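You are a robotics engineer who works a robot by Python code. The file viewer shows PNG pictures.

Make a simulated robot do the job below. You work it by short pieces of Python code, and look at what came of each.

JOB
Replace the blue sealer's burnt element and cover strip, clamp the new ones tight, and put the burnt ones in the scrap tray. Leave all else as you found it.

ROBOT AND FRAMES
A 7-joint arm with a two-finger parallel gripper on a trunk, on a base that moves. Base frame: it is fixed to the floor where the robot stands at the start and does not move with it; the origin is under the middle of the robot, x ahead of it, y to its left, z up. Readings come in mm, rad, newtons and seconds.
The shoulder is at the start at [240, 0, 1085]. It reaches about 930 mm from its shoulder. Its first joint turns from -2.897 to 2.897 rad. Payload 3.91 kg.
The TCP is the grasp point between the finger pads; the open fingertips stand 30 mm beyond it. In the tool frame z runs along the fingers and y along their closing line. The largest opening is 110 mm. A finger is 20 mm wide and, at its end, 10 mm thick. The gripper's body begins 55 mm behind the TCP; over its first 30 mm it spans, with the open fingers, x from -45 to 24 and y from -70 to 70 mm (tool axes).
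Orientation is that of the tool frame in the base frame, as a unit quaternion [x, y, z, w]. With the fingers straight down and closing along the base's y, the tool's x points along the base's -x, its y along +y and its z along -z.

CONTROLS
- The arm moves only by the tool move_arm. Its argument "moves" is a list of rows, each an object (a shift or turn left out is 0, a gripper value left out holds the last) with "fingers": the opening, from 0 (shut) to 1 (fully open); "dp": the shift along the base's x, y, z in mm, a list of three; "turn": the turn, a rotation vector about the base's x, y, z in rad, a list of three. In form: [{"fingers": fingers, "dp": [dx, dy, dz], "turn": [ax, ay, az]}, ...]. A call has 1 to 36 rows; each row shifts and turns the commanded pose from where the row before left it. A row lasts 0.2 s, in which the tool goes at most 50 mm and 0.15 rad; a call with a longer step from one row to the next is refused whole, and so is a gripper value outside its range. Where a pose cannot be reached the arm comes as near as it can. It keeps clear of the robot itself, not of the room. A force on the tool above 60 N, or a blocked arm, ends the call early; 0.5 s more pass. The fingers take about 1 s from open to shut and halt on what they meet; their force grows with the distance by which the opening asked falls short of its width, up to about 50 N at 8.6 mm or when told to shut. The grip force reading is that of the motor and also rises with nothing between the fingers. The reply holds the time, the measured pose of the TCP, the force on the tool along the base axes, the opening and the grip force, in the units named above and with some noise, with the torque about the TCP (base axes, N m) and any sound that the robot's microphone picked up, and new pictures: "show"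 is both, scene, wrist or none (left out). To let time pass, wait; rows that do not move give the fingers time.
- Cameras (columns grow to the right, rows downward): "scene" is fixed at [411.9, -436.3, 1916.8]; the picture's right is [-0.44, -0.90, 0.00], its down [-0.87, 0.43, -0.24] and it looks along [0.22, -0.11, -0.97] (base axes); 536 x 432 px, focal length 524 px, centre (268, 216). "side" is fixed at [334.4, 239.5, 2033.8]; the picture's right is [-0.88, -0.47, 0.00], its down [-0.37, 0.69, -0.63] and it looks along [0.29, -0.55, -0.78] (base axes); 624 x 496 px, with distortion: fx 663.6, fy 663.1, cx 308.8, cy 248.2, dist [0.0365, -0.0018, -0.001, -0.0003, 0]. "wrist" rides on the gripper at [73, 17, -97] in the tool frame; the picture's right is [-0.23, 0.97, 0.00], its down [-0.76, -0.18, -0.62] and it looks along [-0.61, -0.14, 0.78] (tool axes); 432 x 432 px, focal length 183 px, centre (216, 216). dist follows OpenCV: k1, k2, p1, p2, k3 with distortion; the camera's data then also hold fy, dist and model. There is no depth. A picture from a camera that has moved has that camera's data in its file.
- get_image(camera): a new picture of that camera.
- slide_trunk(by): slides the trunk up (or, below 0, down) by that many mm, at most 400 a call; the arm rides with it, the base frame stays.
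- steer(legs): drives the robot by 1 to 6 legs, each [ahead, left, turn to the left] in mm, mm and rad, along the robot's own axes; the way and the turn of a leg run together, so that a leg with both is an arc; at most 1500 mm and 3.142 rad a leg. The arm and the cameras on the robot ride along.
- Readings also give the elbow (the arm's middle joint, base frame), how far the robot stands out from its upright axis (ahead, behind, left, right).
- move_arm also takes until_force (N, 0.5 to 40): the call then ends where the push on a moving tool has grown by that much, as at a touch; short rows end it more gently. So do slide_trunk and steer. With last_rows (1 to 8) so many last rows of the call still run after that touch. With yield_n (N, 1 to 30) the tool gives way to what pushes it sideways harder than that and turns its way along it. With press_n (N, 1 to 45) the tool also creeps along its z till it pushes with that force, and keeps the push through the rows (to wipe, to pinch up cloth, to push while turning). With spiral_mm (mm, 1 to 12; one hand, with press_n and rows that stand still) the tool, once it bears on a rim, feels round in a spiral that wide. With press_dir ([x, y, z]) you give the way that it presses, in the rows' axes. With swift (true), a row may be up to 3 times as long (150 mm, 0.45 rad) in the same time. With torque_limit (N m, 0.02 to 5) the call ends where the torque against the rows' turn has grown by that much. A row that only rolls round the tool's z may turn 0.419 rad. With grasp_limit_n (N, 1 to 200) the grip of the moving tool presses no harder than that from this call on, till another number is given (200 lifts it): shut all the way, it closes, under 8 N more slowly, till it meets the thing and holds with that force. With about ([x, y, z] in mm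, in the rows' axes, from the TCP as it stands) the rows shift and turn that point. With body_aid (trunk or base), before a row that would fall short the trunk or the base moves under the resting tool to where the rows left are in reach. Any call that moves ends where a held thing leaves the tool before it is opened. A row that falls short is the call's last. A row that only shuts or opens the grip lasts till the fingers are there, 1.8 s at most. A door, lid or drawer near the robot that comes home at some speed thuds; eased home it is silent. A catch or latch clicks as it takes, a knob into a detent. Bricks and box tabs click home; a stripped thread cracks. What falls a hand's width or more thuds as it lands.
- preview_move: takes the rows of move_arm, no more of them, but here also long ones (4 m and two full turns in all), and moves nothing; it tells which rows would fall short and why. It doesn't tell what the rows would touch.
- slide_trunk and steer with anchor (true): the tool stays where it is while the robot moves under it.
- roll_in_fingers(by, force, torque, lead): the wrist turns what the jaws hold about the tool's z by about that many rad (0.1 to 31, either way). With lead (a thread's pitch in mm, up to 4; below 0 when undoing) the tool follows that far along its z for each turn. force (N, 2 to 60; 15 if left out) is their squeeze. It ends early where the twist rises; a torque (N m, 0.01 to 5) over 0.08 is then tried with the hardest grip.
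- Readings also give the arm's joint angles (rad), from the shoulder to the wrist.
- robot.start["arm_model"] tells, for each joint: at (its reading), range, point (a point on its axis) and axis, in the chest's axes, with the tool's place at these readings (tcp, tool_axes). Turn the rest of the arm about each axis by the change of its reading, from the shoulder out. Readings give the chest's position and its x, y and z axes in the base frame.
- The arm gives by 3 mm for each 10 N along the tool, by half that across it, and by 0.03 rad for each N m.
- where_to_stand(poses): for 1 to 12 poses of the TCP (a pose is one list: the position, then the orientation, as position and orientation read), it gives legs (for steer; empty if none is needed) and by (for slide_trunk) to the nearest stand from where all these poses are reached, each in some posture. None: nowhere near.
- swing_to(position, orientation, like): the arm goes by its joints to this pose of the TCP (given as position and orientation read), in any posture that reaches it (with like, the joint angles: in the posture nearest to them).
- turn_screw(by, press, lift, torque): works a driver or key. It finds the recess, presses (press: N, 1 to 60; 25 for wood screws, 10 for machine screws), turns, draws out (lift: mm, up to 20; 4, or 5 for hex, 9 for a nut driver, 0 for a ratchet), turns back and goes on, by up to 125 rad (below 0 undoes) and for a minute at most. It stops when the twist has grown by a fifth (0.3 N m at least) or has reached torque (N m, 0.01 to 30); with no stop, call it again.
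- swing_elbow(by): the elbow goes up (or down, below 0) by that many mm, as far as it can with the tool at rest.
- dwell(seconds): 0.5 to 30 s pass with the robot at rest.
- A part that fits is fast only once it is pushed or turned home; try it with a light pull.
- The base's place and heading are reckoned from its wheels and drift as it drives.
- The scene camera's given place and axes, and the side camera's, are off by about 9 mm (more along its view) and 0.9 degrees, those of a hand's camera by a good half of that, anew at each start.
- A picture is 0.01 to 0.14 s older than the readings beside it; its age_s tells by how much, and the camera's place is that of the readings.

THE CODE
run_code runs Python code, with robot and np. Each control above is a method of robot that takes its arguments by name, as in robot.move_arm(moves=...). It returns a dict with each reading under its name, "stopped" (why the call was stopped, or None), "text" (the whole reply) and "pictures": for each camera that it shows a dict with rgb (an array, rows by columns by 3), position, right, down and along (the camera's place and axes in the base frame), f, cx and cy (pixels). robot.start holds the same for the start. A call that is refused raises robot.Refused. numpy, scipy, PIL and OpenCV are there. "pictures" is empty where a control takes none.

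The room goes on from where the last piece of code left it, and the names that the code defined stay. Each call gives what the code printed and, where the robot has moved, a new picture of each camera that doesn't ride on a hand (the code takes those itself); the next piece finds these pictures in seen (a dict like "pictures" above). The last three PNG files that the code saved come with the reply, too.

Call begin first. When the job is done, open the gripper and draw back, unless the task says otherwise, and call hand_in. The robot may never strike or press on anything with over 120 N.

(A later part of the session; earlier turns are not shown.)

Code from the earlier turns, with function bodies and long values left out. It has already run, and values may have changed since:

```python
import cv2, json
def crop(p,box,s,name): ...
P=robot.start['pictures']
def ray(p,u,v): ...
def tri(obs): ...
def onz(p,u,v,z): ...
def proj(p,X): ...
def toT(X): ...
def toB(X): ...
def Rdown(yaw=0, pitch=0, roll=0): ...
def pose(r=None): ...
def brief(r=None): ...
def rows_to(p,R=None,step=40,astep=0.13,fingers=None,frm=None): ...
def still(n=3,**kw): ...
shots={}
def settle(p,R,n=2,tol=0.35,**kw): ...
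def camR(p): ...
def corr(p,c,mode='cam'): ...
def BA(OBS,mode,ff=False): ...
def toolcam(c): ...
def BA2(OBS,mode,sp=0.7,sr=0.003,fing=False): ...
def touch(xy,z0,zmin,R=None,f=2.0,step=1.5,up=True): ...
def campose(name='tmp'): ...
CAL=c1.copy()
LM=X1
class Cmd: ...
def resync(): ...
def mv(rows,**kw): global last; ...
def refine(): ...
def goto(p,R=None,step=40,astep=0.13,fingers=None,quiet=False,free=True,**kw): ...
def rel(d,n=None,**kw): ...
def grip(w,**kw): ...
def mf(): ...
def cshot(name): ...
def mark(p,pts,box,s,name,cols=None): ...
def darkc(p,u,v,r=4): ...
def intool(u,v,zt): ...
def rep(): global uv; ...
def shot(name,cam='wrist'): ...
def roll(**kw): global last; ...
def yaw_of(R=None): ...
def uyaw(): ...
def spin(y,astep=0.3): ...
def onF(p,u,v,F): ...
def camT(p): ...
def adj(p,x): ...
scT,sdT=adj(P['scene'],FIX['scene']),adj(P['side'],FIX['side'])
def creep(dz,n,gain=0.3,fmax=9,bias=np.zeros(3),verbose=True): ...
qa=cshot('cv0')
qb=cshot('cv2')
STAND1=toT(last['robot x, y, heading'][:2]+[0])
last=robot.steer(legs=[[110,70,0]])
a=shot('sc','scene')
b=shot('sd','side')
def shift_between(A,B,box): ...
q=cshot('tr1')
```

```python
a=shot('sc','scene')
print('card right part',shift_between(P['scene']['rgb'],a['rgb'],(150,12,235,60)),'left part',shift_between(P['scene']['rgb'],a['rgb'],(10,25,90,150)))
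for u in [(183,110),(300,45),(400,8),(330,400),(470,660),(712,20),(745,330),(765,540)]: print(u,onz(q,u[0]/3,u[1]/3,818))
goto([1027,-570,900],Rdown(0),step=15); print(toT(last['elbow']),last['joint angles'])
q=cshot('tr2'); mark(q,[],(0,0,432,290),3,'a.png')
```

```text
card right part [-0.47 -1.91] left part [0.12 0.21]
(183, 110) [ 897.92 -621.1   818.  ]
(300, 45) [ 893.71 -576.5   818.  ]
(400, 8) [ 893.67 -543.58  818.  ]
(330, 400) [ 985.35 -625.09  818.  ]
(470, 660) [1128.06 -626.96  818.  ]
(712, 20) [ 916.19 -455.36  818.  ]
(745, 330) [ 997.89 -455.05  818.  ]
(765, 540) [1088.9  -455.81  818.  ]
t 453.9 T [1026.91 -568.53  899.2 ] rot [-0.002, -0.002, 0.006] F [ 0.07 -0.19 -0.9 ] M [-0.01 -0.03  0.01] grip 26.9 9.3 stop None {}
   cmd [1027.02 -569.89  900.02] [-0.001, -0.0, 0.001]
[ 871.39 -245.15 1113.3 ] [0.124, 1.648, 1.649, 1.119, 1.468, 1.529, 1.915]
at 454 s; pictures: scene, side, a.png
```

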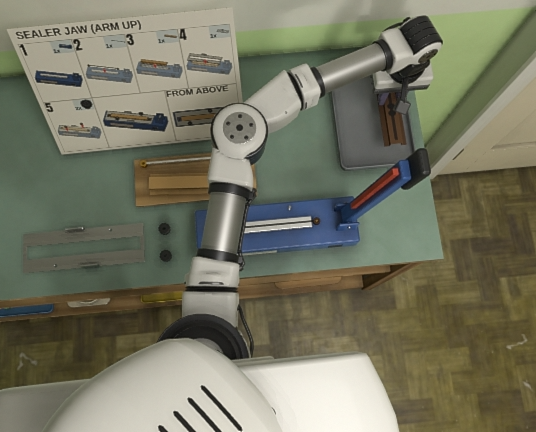

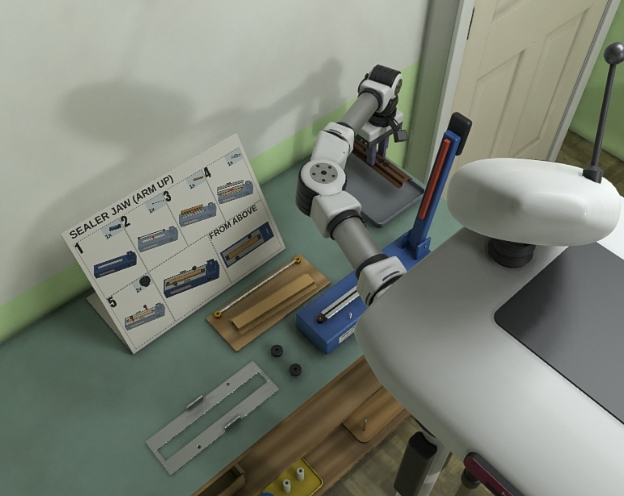

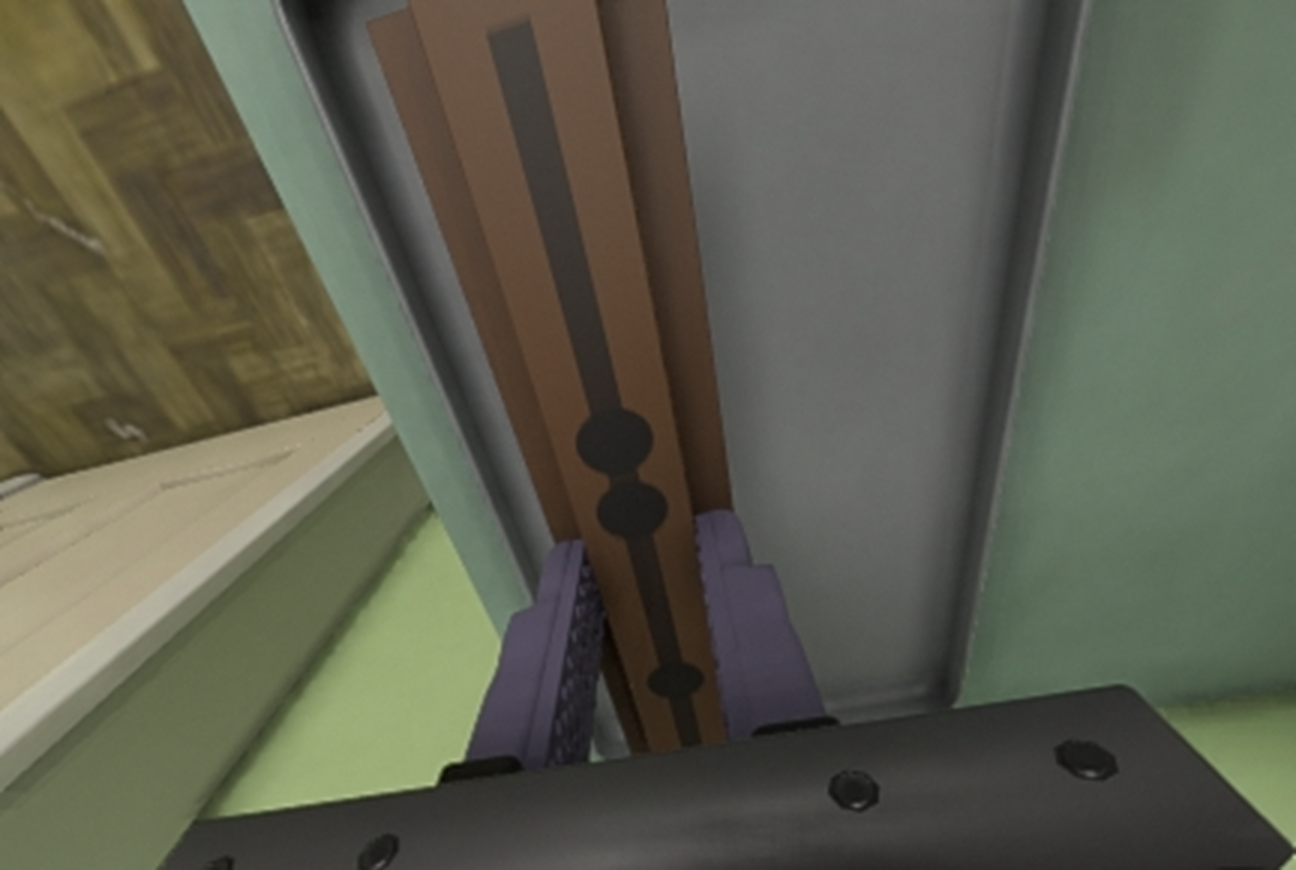

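```python
goto([1027,-572,850],Rdown(0),step=10,quiet=True)
r=rel([0,0,-20],20,until_force=2); brief(); print(mf())
grip(44); q=cshot('tr3')
goto([1027,-572,950],Rdown(0),step=15,quiet=True); q=cshot('tr4'); mark(q,[],(0,0,432,290),3,'a.png')
goto([900,-350,990],Rdown(0),step=30,quiet=True); brief()
```

```text
t 458.6 T [1028.18 -573.41  840.2 ] rot [0.0, -0.002, -0.0] F [-0.32 -0.02  0.1 ] M [-0.04  0.04  0.03] grip 26.9 8.9 stop stopped in row 11: the force on the tool changed by as much as was asked; the commanded pose now lies on the row's line, as far along as the tool got {}
[0.1  0.43 0.1 ]
t 465.9 T [ 898.11 -349.85  990.5 ] rot [0.001, -0.004, -0.0] F [ 0.76 -1.1  -1.3 ] M [-0.03 -0.   -0.02] grip 43.6 0.0 stop None {}
at 466 s; pictures: scene, side, a.png
```

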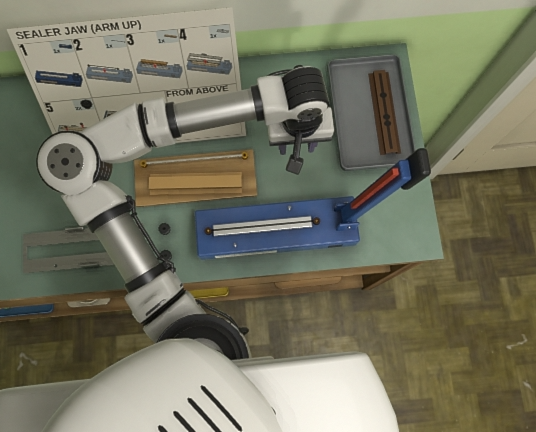

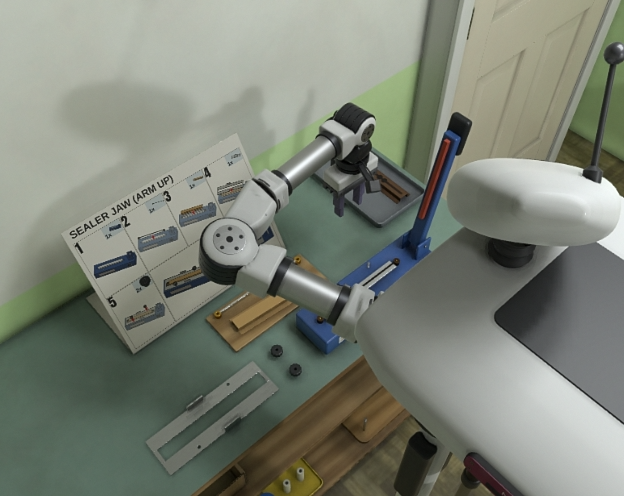

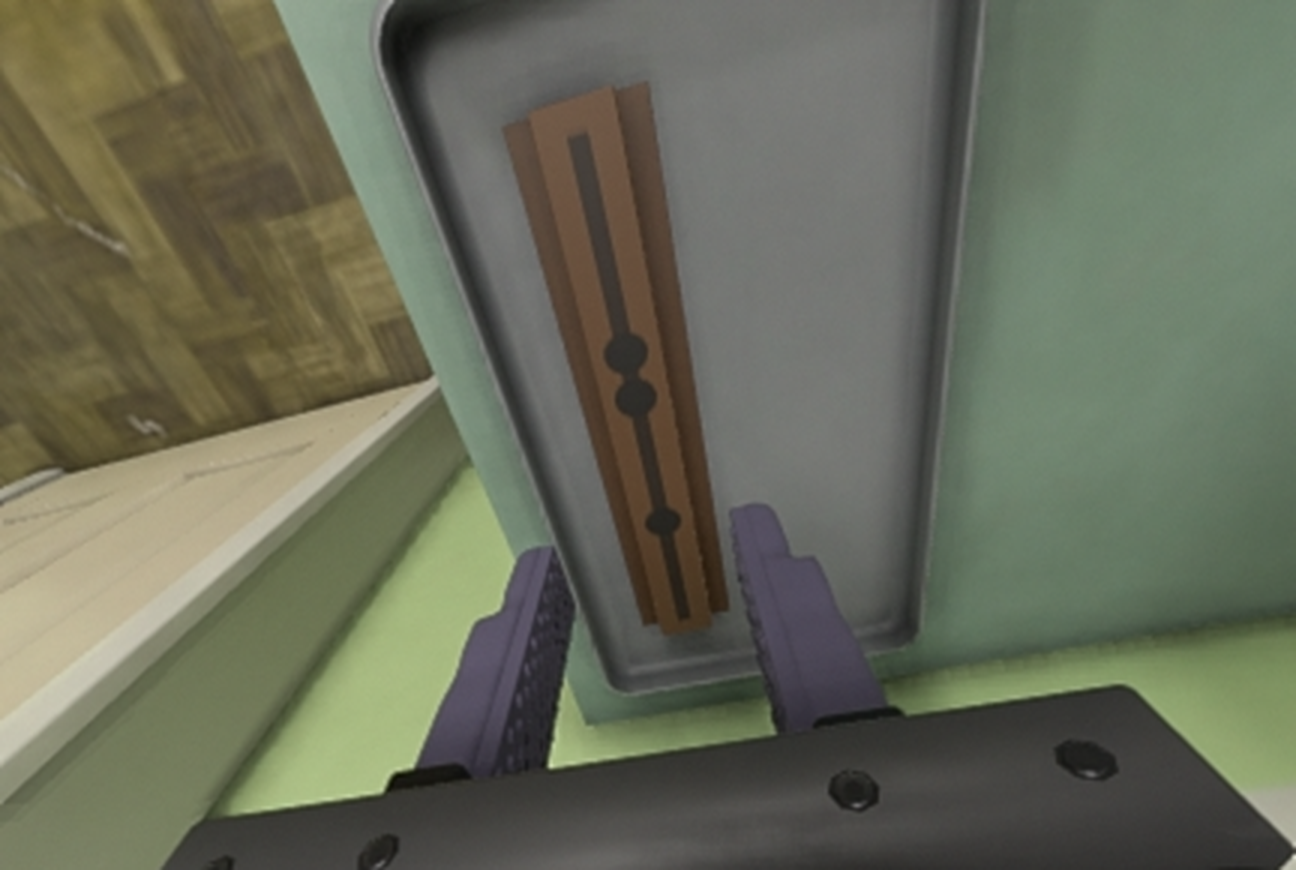

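```python
goto([900,-170,990],Rdown(0),step=30,quiet=True)
last=robot.steer(legs=[[-110,-70,0]]); resync(); brief(); print(toT(last['chest position']),last['robot x, y, heading'])
grip(110)
goto([790,-265,935],Rdown(0),quiet=True); q=cshot('e0'); mark(q,[LM['pinL'],LM['pinR']],(0,0,432,290),3,'a.png')
goto([790,-215,915],Rdown(0,0.3),quiet=True); q=cshot('e1'); mark(q,[LM['pinL'],LM['pinR']],(0,0,432,290),3,'b.png')
goto([770,-215,925],Rdown(np.pi/2),quiet=True); q=cshot('e2'); mark(q,[LM['pinL'],LM['pinR']],(0,0,432,290),3,'c.png'); brief()
```

```text
t 469.5 T [ 790.16 -238.19  990.7 ] rot [0.001, 0.004, -0.002] F [-0.59  0.41  0.3 ] M [-0.01 -0.    0.01] grip 43.6 0.1 stop None {}
[ 308.07 -238.43 1088.7 ] [66.4, -285.8, -0.36]
t 477.6 T [ 770.11 -216.54  924.4 ] rot [-0.004, -0.005, 1.574] F [ 0.26 -0.65  0.6 ] M [-0.01 -0.03  0.01] grip 109.5 0.0 stop None {}
at 478 s; pictures: scene, side, a.png, b.png, c.png
```

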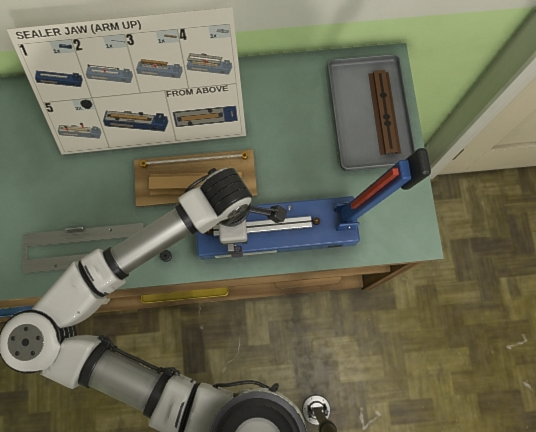

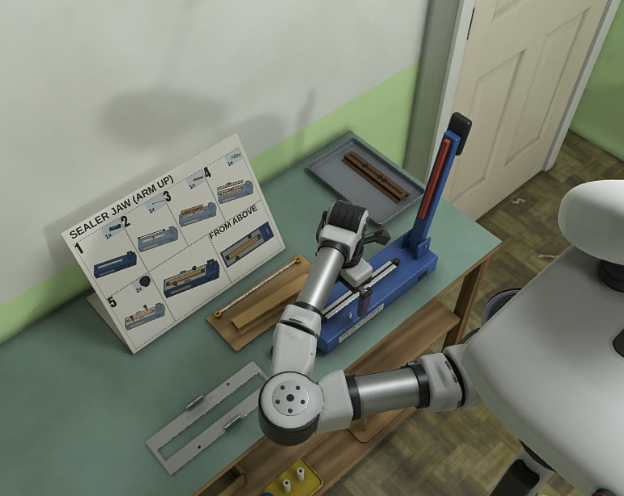

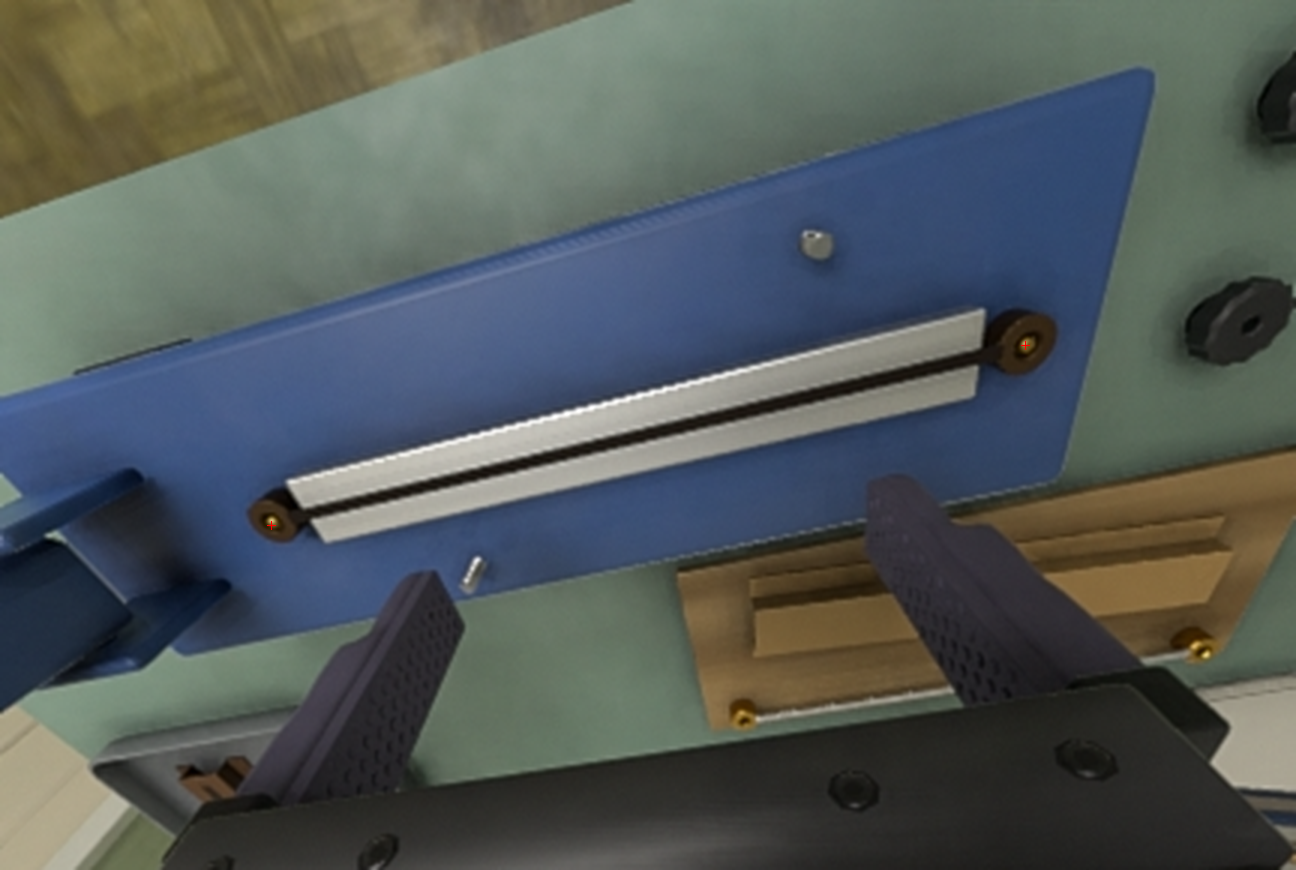

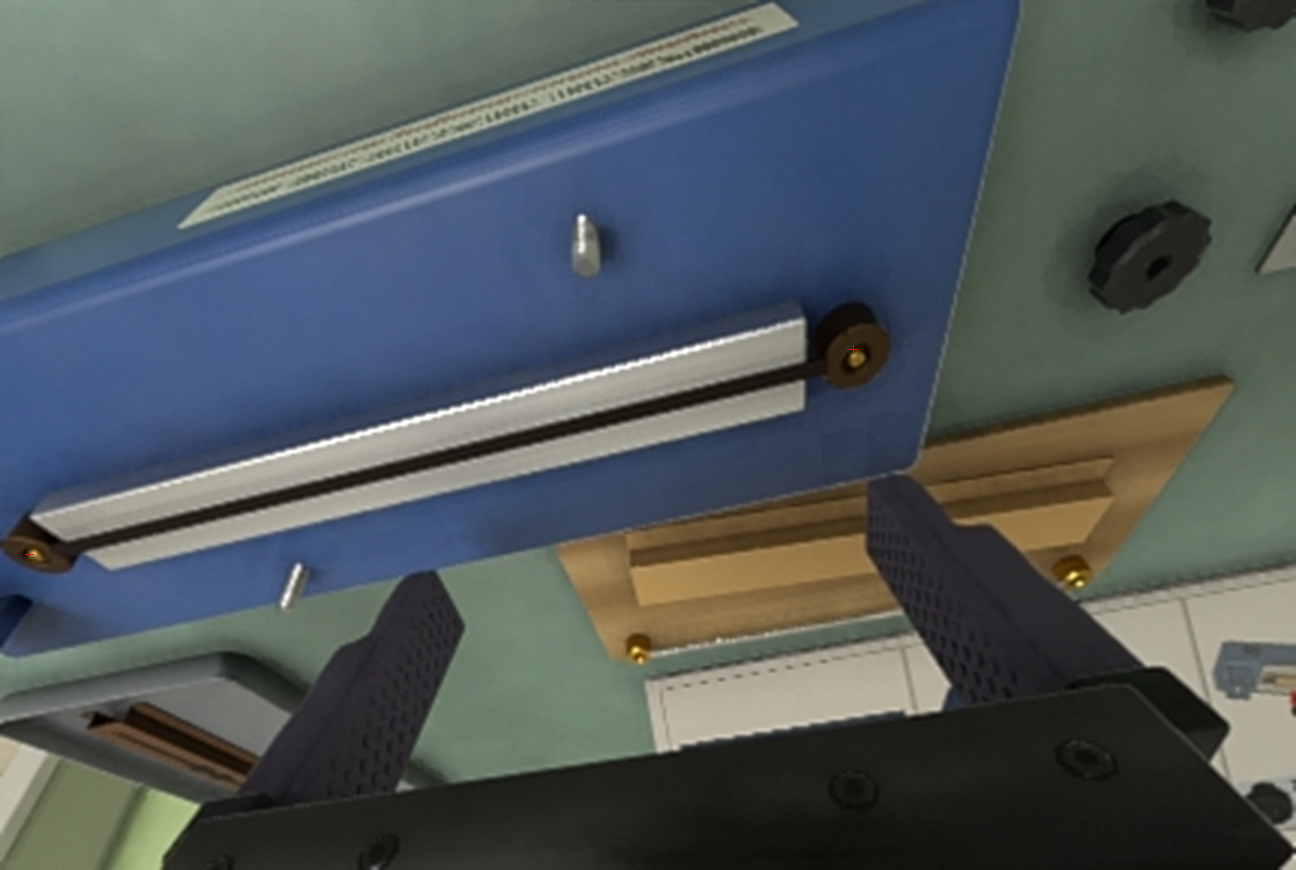

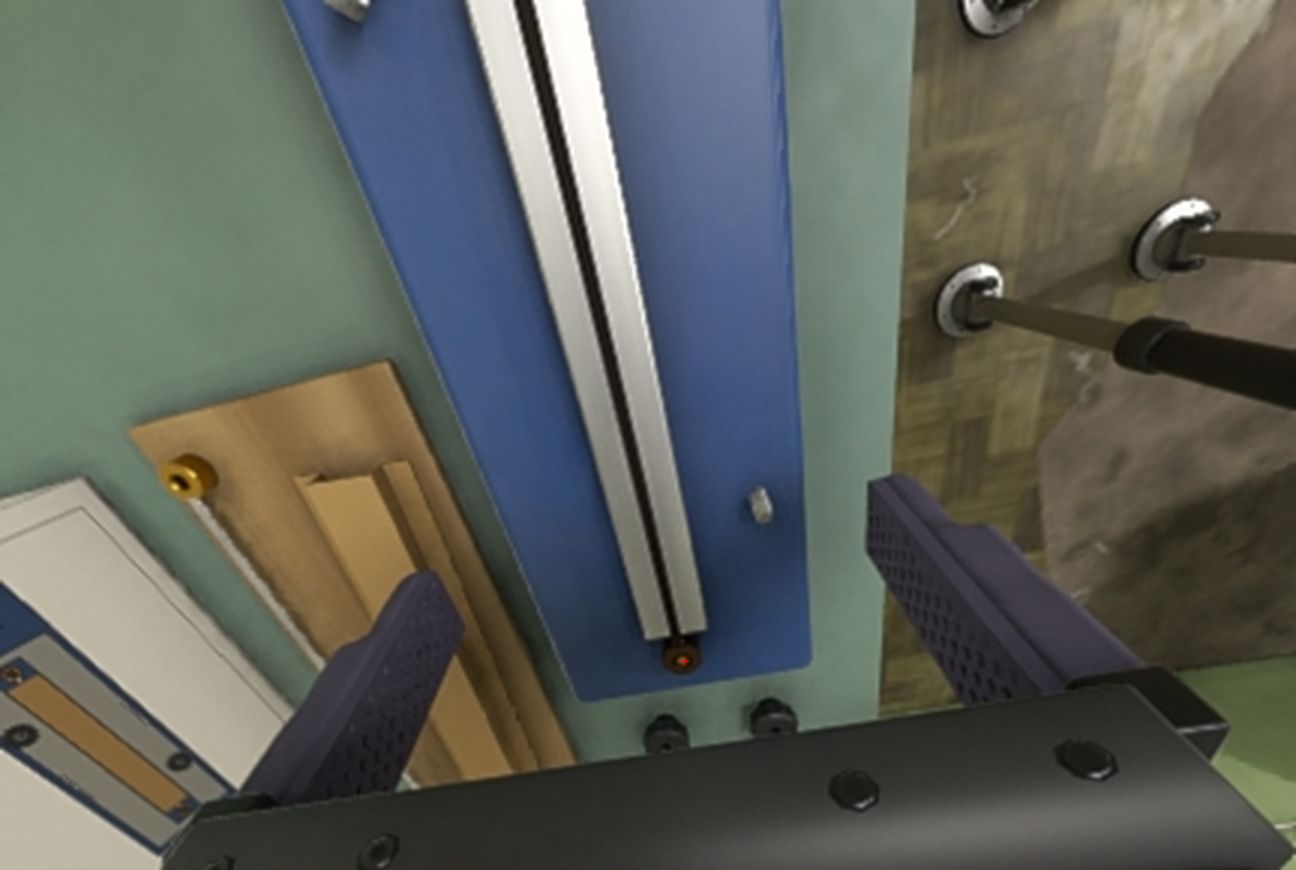

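```python
O2={'d0':dict(pinL=(979,340),pinR=(290,502),stB=(470,566)),
'e0':dict(pinL=(1026,344),pinR=(273,523),aFL=(985,309),aBL=(975,397),aFR=(287,484),aBR=(327,543),stA=(819,245),stB=(468,587)),
'e1':dict(pinL=(856,356),pinR=(35,555),aFL=(806,319),aBL=(804,409),aFR=(30,517),aBR=(112,570),stA=(586,264),stB=(285,604)),
'e2':dict(pinL=(682,660),aFL=(706,630),aBL=(646,639),stA=(763,516))}
for k in ('pinL','pinR','aFL','aBL','aFR','aBR','stA','stB'):
    print(k,*tri([(corr(shots[n],CAL),o[k][0]/3,o[k][1]/3) for n,o in O2.items() if k in o and n!='d0']))
q=corr(shots['tr4'],CAL)
for u in [(625,693),(700,682),(905,645),(400,3)]: print(u,onz(q,u[0]/3,u[1]/3,818))
grip(30)
goto([770.2,-155,910],Rdown(np.pi/2),step=20,quiet=True)
goto([770.2,-155,891],Rdown(np.pi/2),step=2,until_force=2.5)
q=cshot('e3'); mark(q,[],(150,110,290,240),6,'a.png')
```

```text
pinL [ 770.9  -157.74  868.08] [0.79, 1.08, 0.72]
pinR [ 769.25 -380.93  870.39] [0.52, 0.52]
aFL [ 760.21 -168.94  867.39] [0.79, 1.12, 0.64]
aBL [ 781.97 -168.9   866.89] [0.79, 1.14, 1.0]
aFR [ 759.38 -369.86  868.99] [0.47, 0.47]
aBR [ 779.79 -368.72  869.77] [0.78, 0.78]
stA [ 736.97 -210.78  872.71] [1.17, 1.28, 0.35]
stB [ 803.09 -329.21  874.18] [0.38, 0.38]
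(625, 693) [1165.52 -617.66  818.  ]
(700, 682) [1166.96 -574.16  818.  ]
(905, 645) [1165.68 -462.55  818.  ]
(400, 3) [ 897.01 -612.45  818.  ]
t 489.5 T [ 770.02 -155.83  890.6 ] rot [-0.004, -0.001, 1.574] F [ 0.96 -0.26  1.2 ] M [ 0.02 -0.01  0.03] grip 30.9 0.0 stop None {}
   cmd [ 770.16 -155.16  890.94] [-0.001, 0.0, 1.571]
at 490 s; pictures: scene, side, a.png
```

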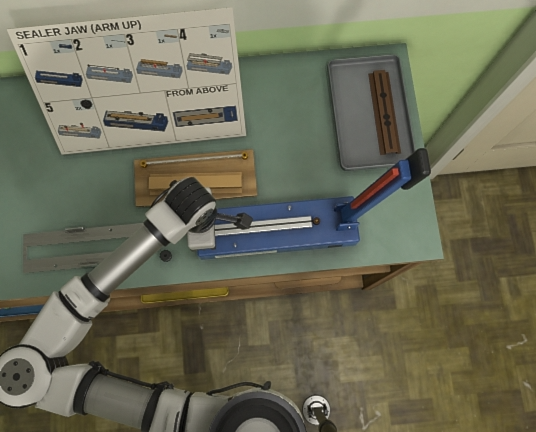

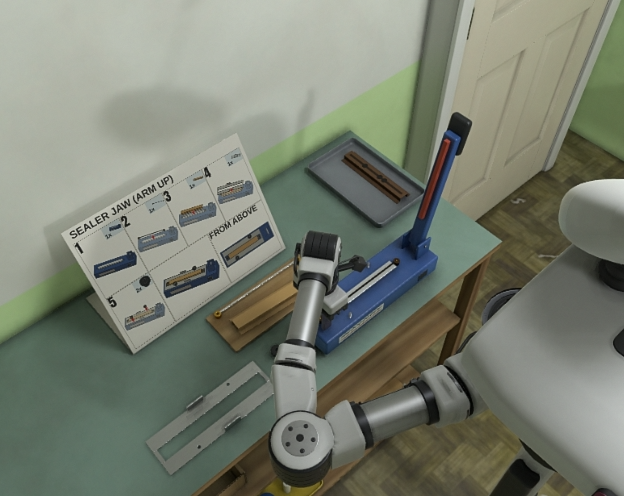

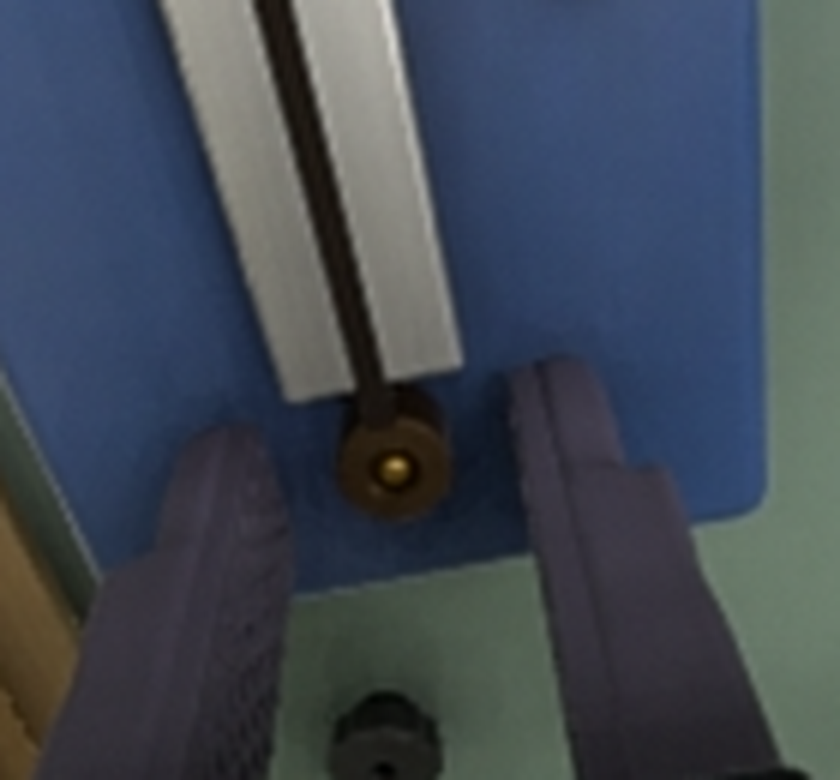

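```python
print(intool(150+395/6,110+467/6,22.3))
grip(0,grasp_limit_n=35); still(3); brief(); print(mf())
creep(1.5,8,fmax=5)
q=cshot('e4'); mark(q,[],(100,0,330,260),3.5,'a.png')
p=shot('sd','side'); crop(p,(290,230,430,350),7,'b.png')
```

```text
[ 2.03  0.74 22.3 ]
t 491.9 T [ 770.02 -155.83  890.6 ] rot [-0.004, -0.001, 1.574] F [0.56 0.22 0.7 ] M [-0.03  0.02  0.  ] grip 13.8 28.7 stop None {}
[-0.03 -0.17 -0.27]
[ 0.04  0.03 -0.14] [ 0.06  0.01 -0.02] [ 770.38 -156.76  893.  ] 13.8
[ 0.09 -0.12  0.01] [ 0.01 -0.04 -0.01] [ 769.12 -156.29  894.2 ] 13.8
[-0.03 -0.06 -0.36] [ 0.04 -0.04  0.  ] [ 770.2  -155.76  896.1 ] 13.8
[0.23 0.31 0.  ] [ 0.02  0.02 -0.03] [ 768.35 -155.42  896.7 ] 13.8
[ 0.2  -0.02 -0.28] [ 0.   -0.01  0.01] [ 769.41 -155.11  898.7 ] 13.8
[-0.05 -0.1  -0.32] [ 0.04 -0.01  0.01] [ 769.17 -154.77  899.3 ] 13.8
[-0.12  0.12 -0.36] [ 0.04 -0.02  0.  ] [ 769.68 -156.07  900.3 ] 13.8
[-0.28 -0.02 -0.42] [0.04 0.01 0.01] [ 769.05 -156.11  902.2 ] 13.8
at 503 s; pictures: scene, side, a.png, b.png
```

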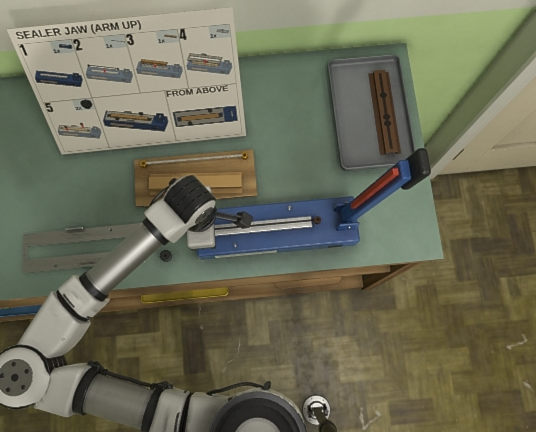

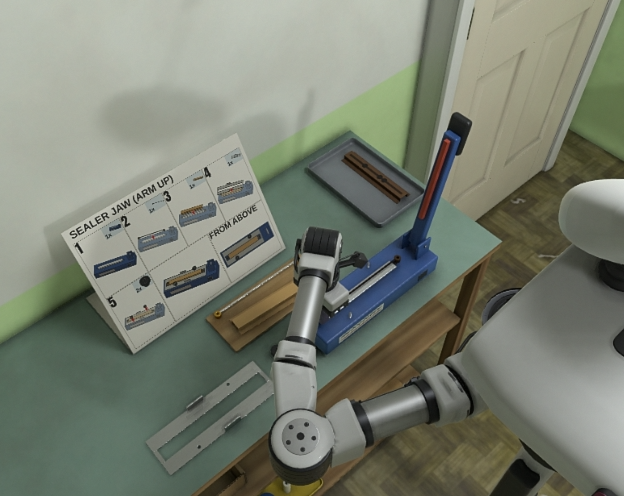

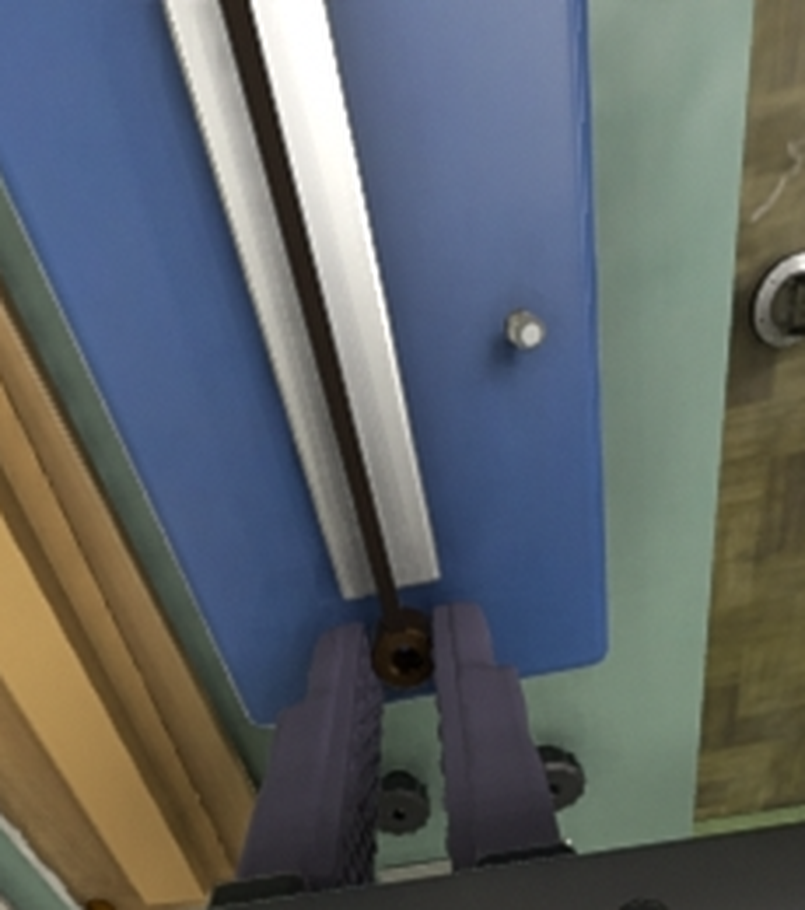

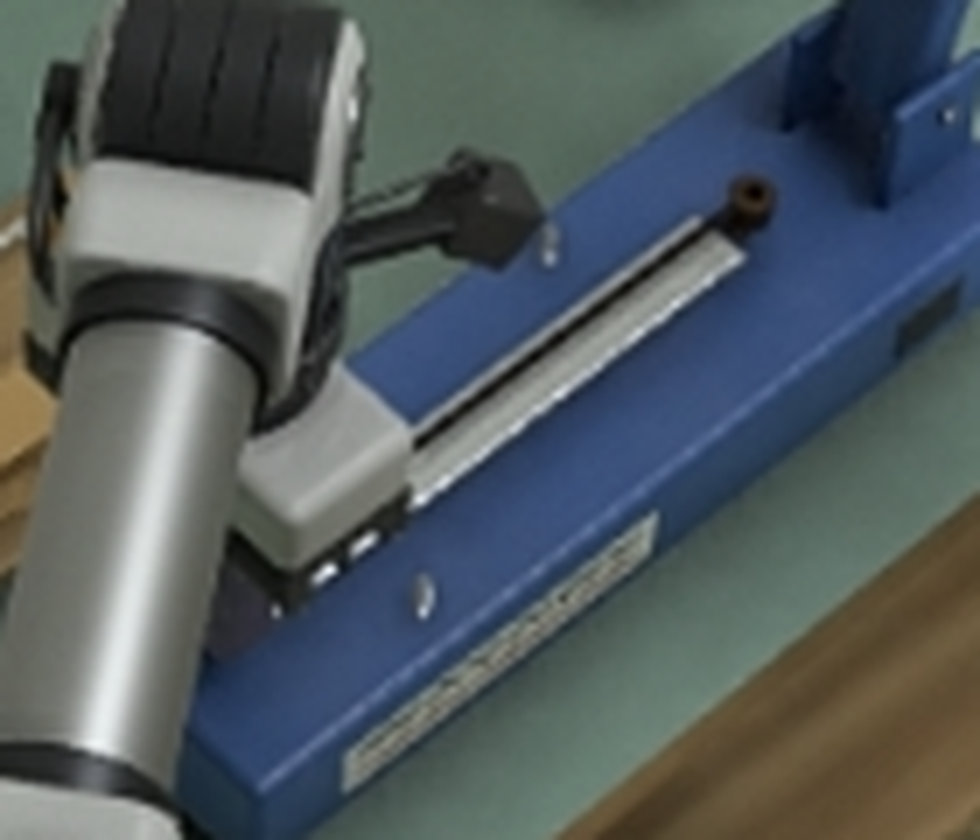

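```python
creep(3,4,fmax=4); rel([0,0,40],4); still(2); brief()
a=shot('sc','scene'); b=shot('sd','side')
crop(a,(190,170,350,270),6,'a.png'); crop(b,(290,200,440,340),6,'b.png')
q=cshot('e5'); mark(q,[],(100,0,330,260),3.5,'c.png')
```

```text
[ 0.   -0.28 -0.47] [0.02 0.02 0.04] [ 769.14 -156.61  905.5 ] 13.8
[-0.14  0.2  -0.06] [ 0.04  0.01 -0.04] [ 770.1  -156.87  909.1 ] 13.8
[-0.14  0.02 -0.14] [-0.01  0.02  0.04] [ 768.92 -156.59  911.3 ] 13.8
[-0.04  0.12 -0.46] [-0.04  0.02  0.01] [ 769.92 -156.95  913.6 ] 13.8
t 509.5 T [ 768.62 -155.85  954.2 ] rot [-0.004, -0.001, 1.574] F [ 0.52  0.31 -0.8 ] M [ 0.01  0.   -0.02] grip 13.8 28.7 stop None {}
at 510 s; pictures: scene, side, a.png, b.png, c.png
```

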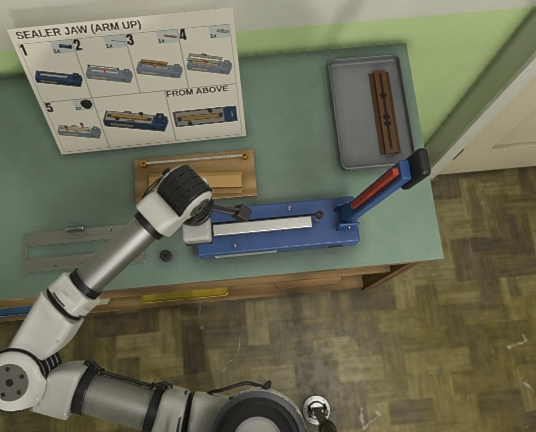

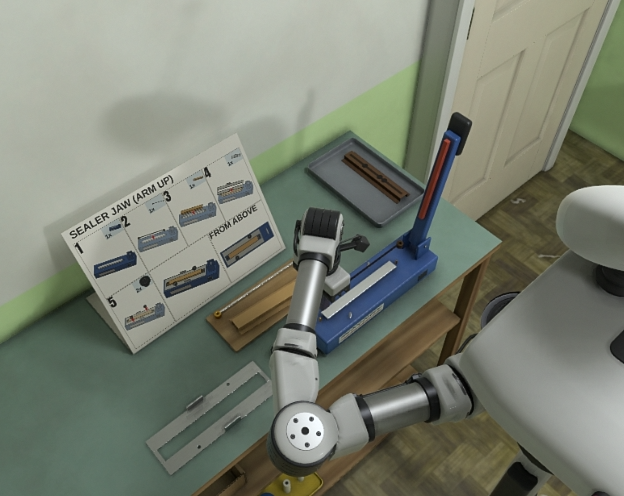

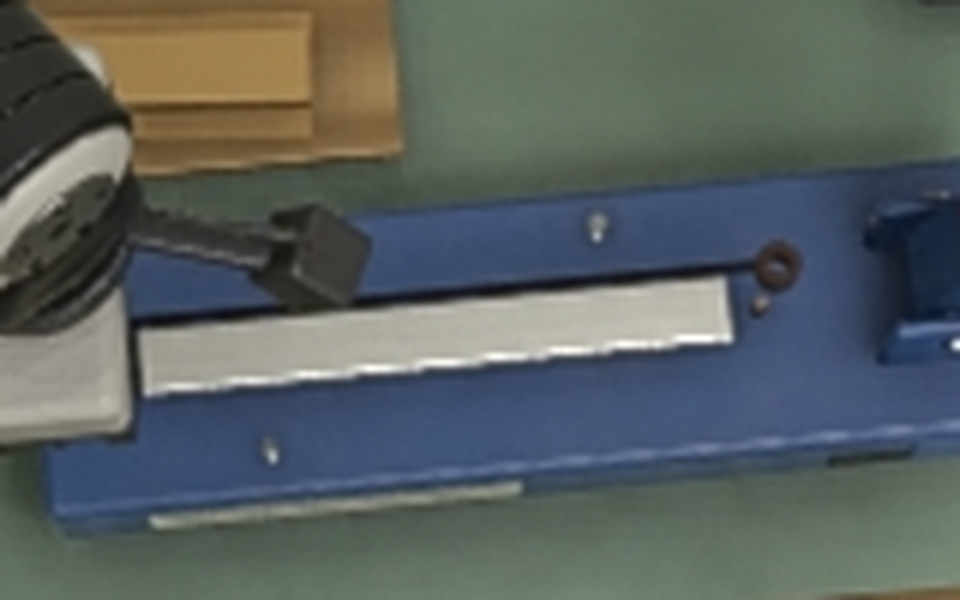

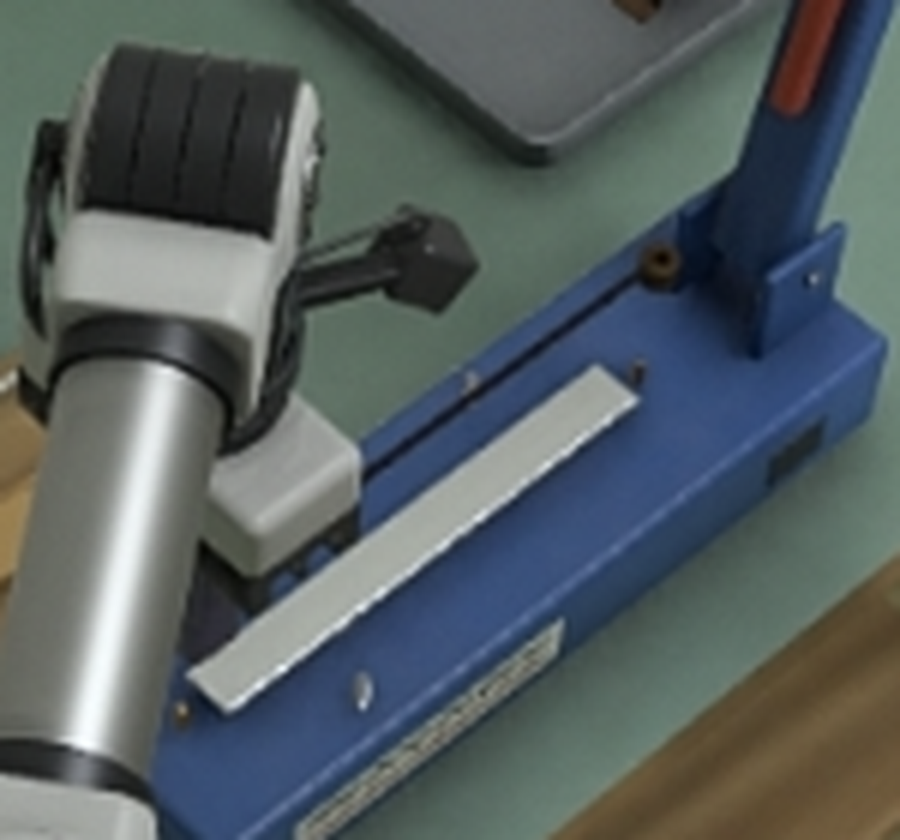

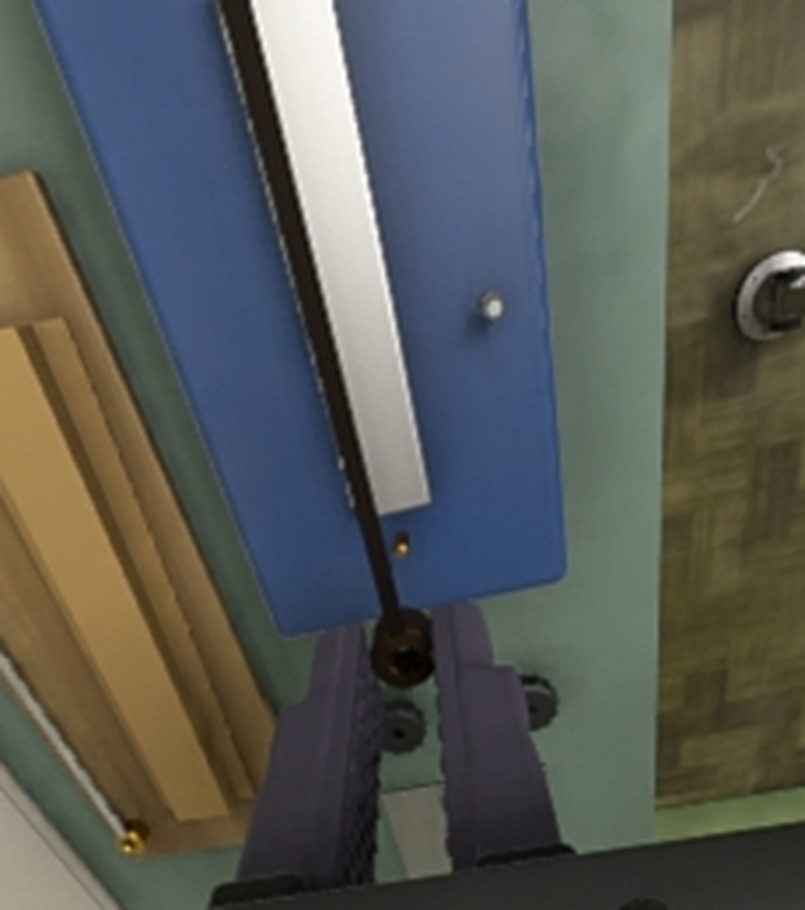

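```python
print(tri([(scT,190+778/6,170+265/6),(sdT,290+660/6,200+260/6)]))
goto([785,-170,965],Rdown(np.pi/2),step=15,quiet=True)
last=robot.steer(legs=[[110,70,0]]); resync(); brief(); print(toT(last['elbow']))
goto([900,-400,960],Rdown(np.pi/2),step=20); spin(np.pi,0.1); brief(); print(toT(last['elbow']),last['joint angles'])
goto([916,-500,930],Rdown(np.pi),step=15); print(toT(last['elbow']),last['joint angles'])
q=cshot('e6'); mark(q,[],(0,0,432,290),3,'a.png')
```

```text
(array([ 768.41, -383.25,  931.8 ]), [0.05, 0.05])
t 513.0 T [894.17 -98.33 963.8 ] rot [-0.004, -0.001, 1.574] F [ 0.94 -1.03 -0.6 ] M [-0.01 -0.    0.03] grip 13.8 29.5 stop None {}
[ 650.21  166.7  1119.2 ]
t 517.7 T [ 898.48 -398.73  959.3 ] rot [-0.004, -0.001, 1.574] F [ 0.22 -0.02 -0.9 ] M [ 0.02 -0.    0.01] grip 13.8 28.9 stop None {}
   cmd [ 899.44 -399.24  959.95] [-0.002, -0.0, 1.572]
t 521.8 T [ 898.62 -400.18  961.4 ] rot [-0.005, 0.009, 3.139] F [-0.41 -0.05 -0.4 ] M [-0.02  0.07  0.01] grip 13.8 29.1 stop None {}
[ 837.04  -42.94 1193.8 ] [-0.454, 1.894, 1.555, 1.977, 1.269, 1.452, -1.489]
t 524.3 T [ 913.49 -501.28  932.8 ] rot [-0.005, 0.009, 3.137] F [ 0.46 -0.89 -0.5 ] M [ 0.02  0.01 -0.04] grip 13.8 28.6 stop None {}
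   cmd [ 915.21 -500.48  930.82] [-0.001, 0.003, 3.14]
[ 866.96 -145.95 1176.1 ] [-0.148, 1.845, 1.665, 1.724, 1.314, 1.435, -1.527]
at 524 s; pictures: scene, side, a.png
```

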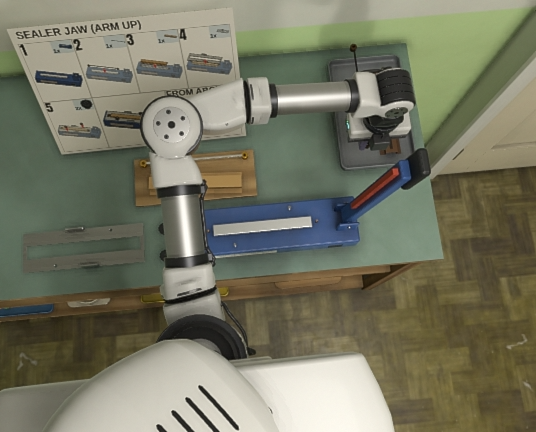

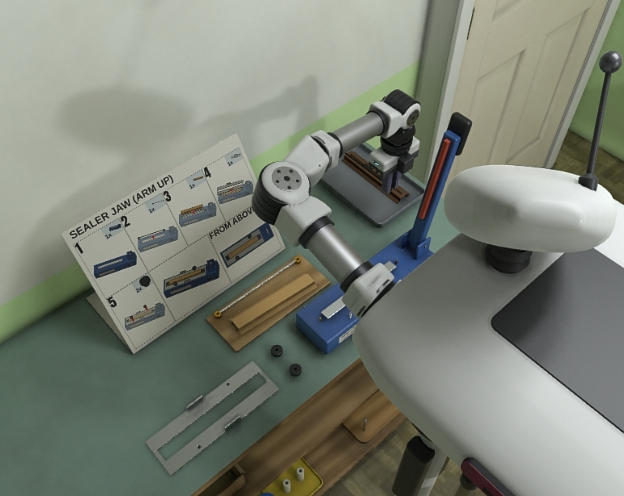

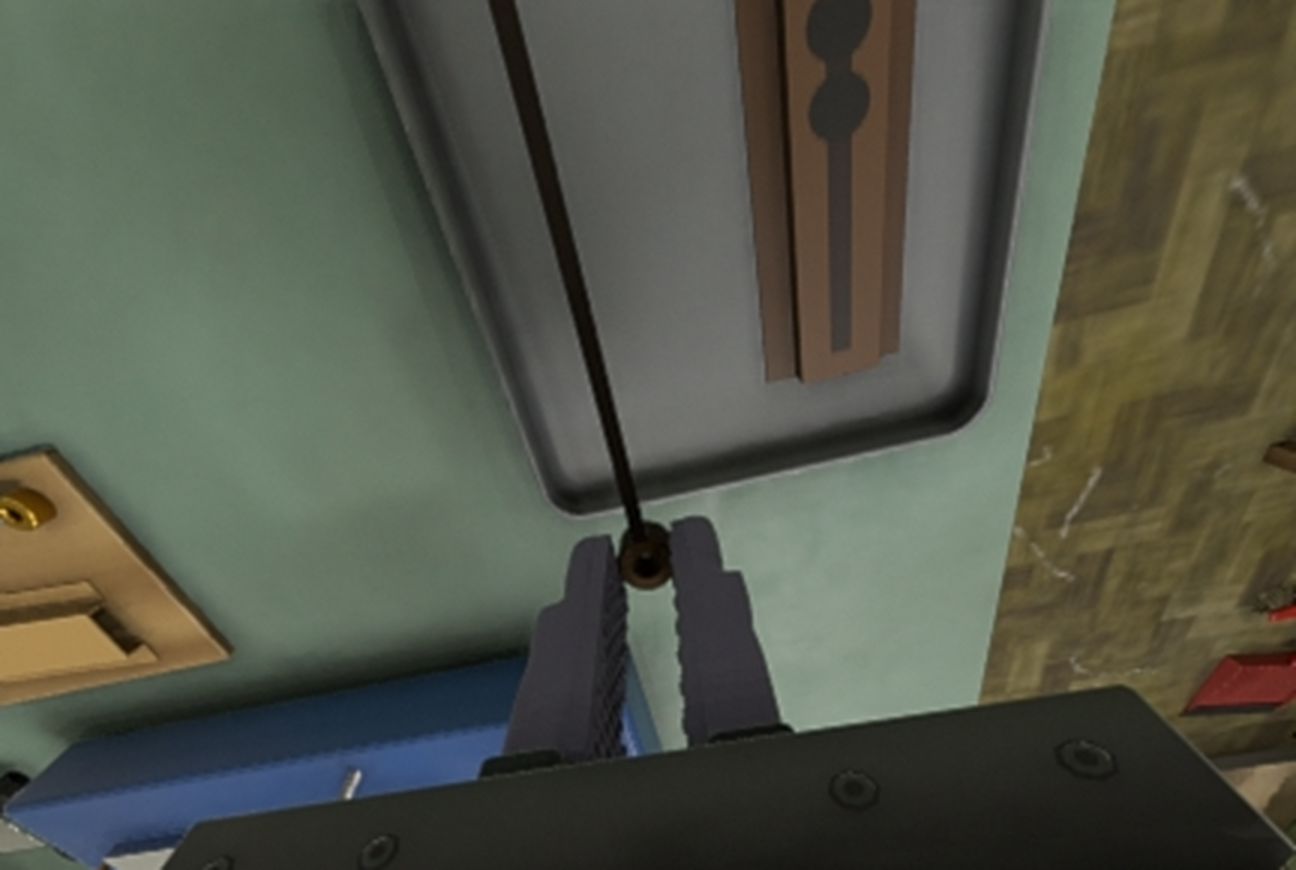

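```python
for u in [(580,515),(700,492),(950,433),(450,255),(990,380)]: print(u,onz(q,u[0]/3,u[1]/3,818))
goto([916,-503,860],Rdown(np.pi),step=10); 
q=cshot('e7'); mark(q,[],(100,60,330,260),4,'a.png')
a=shot('sc','scene'); b=shot('sd','side')
crop(a,(310,30,440,190),6,'b.png'); crop(b,(295,110,445,240),6,'c.png')
```

```text
(580, 515) [ 893.88 -468.93  818.  ]
(700, 492) [ 892.06 -518.84  818.  ]
(950, 433) [ 892.9  -614.54  818.  ]
(450, 255) [ 986.83 -455.94  818.  ]
(990, 380) [ 908.91 -626.6   818.  ]
t 526.8 T [ 917.27 -503.23  859.6 ] rot [0.002, -0.009, -3.138] F [ 0.22 -0.02 -1.2 ] M [ 0.04 -0.01 -0.02] grip 13.8 29.0 stop None {}
   cmd [ 916.27 -503.09  860.22] [0.001, -0.002, -3.141]
at 527 s; pictures: scene, side, a.png, b.png, c.png
```

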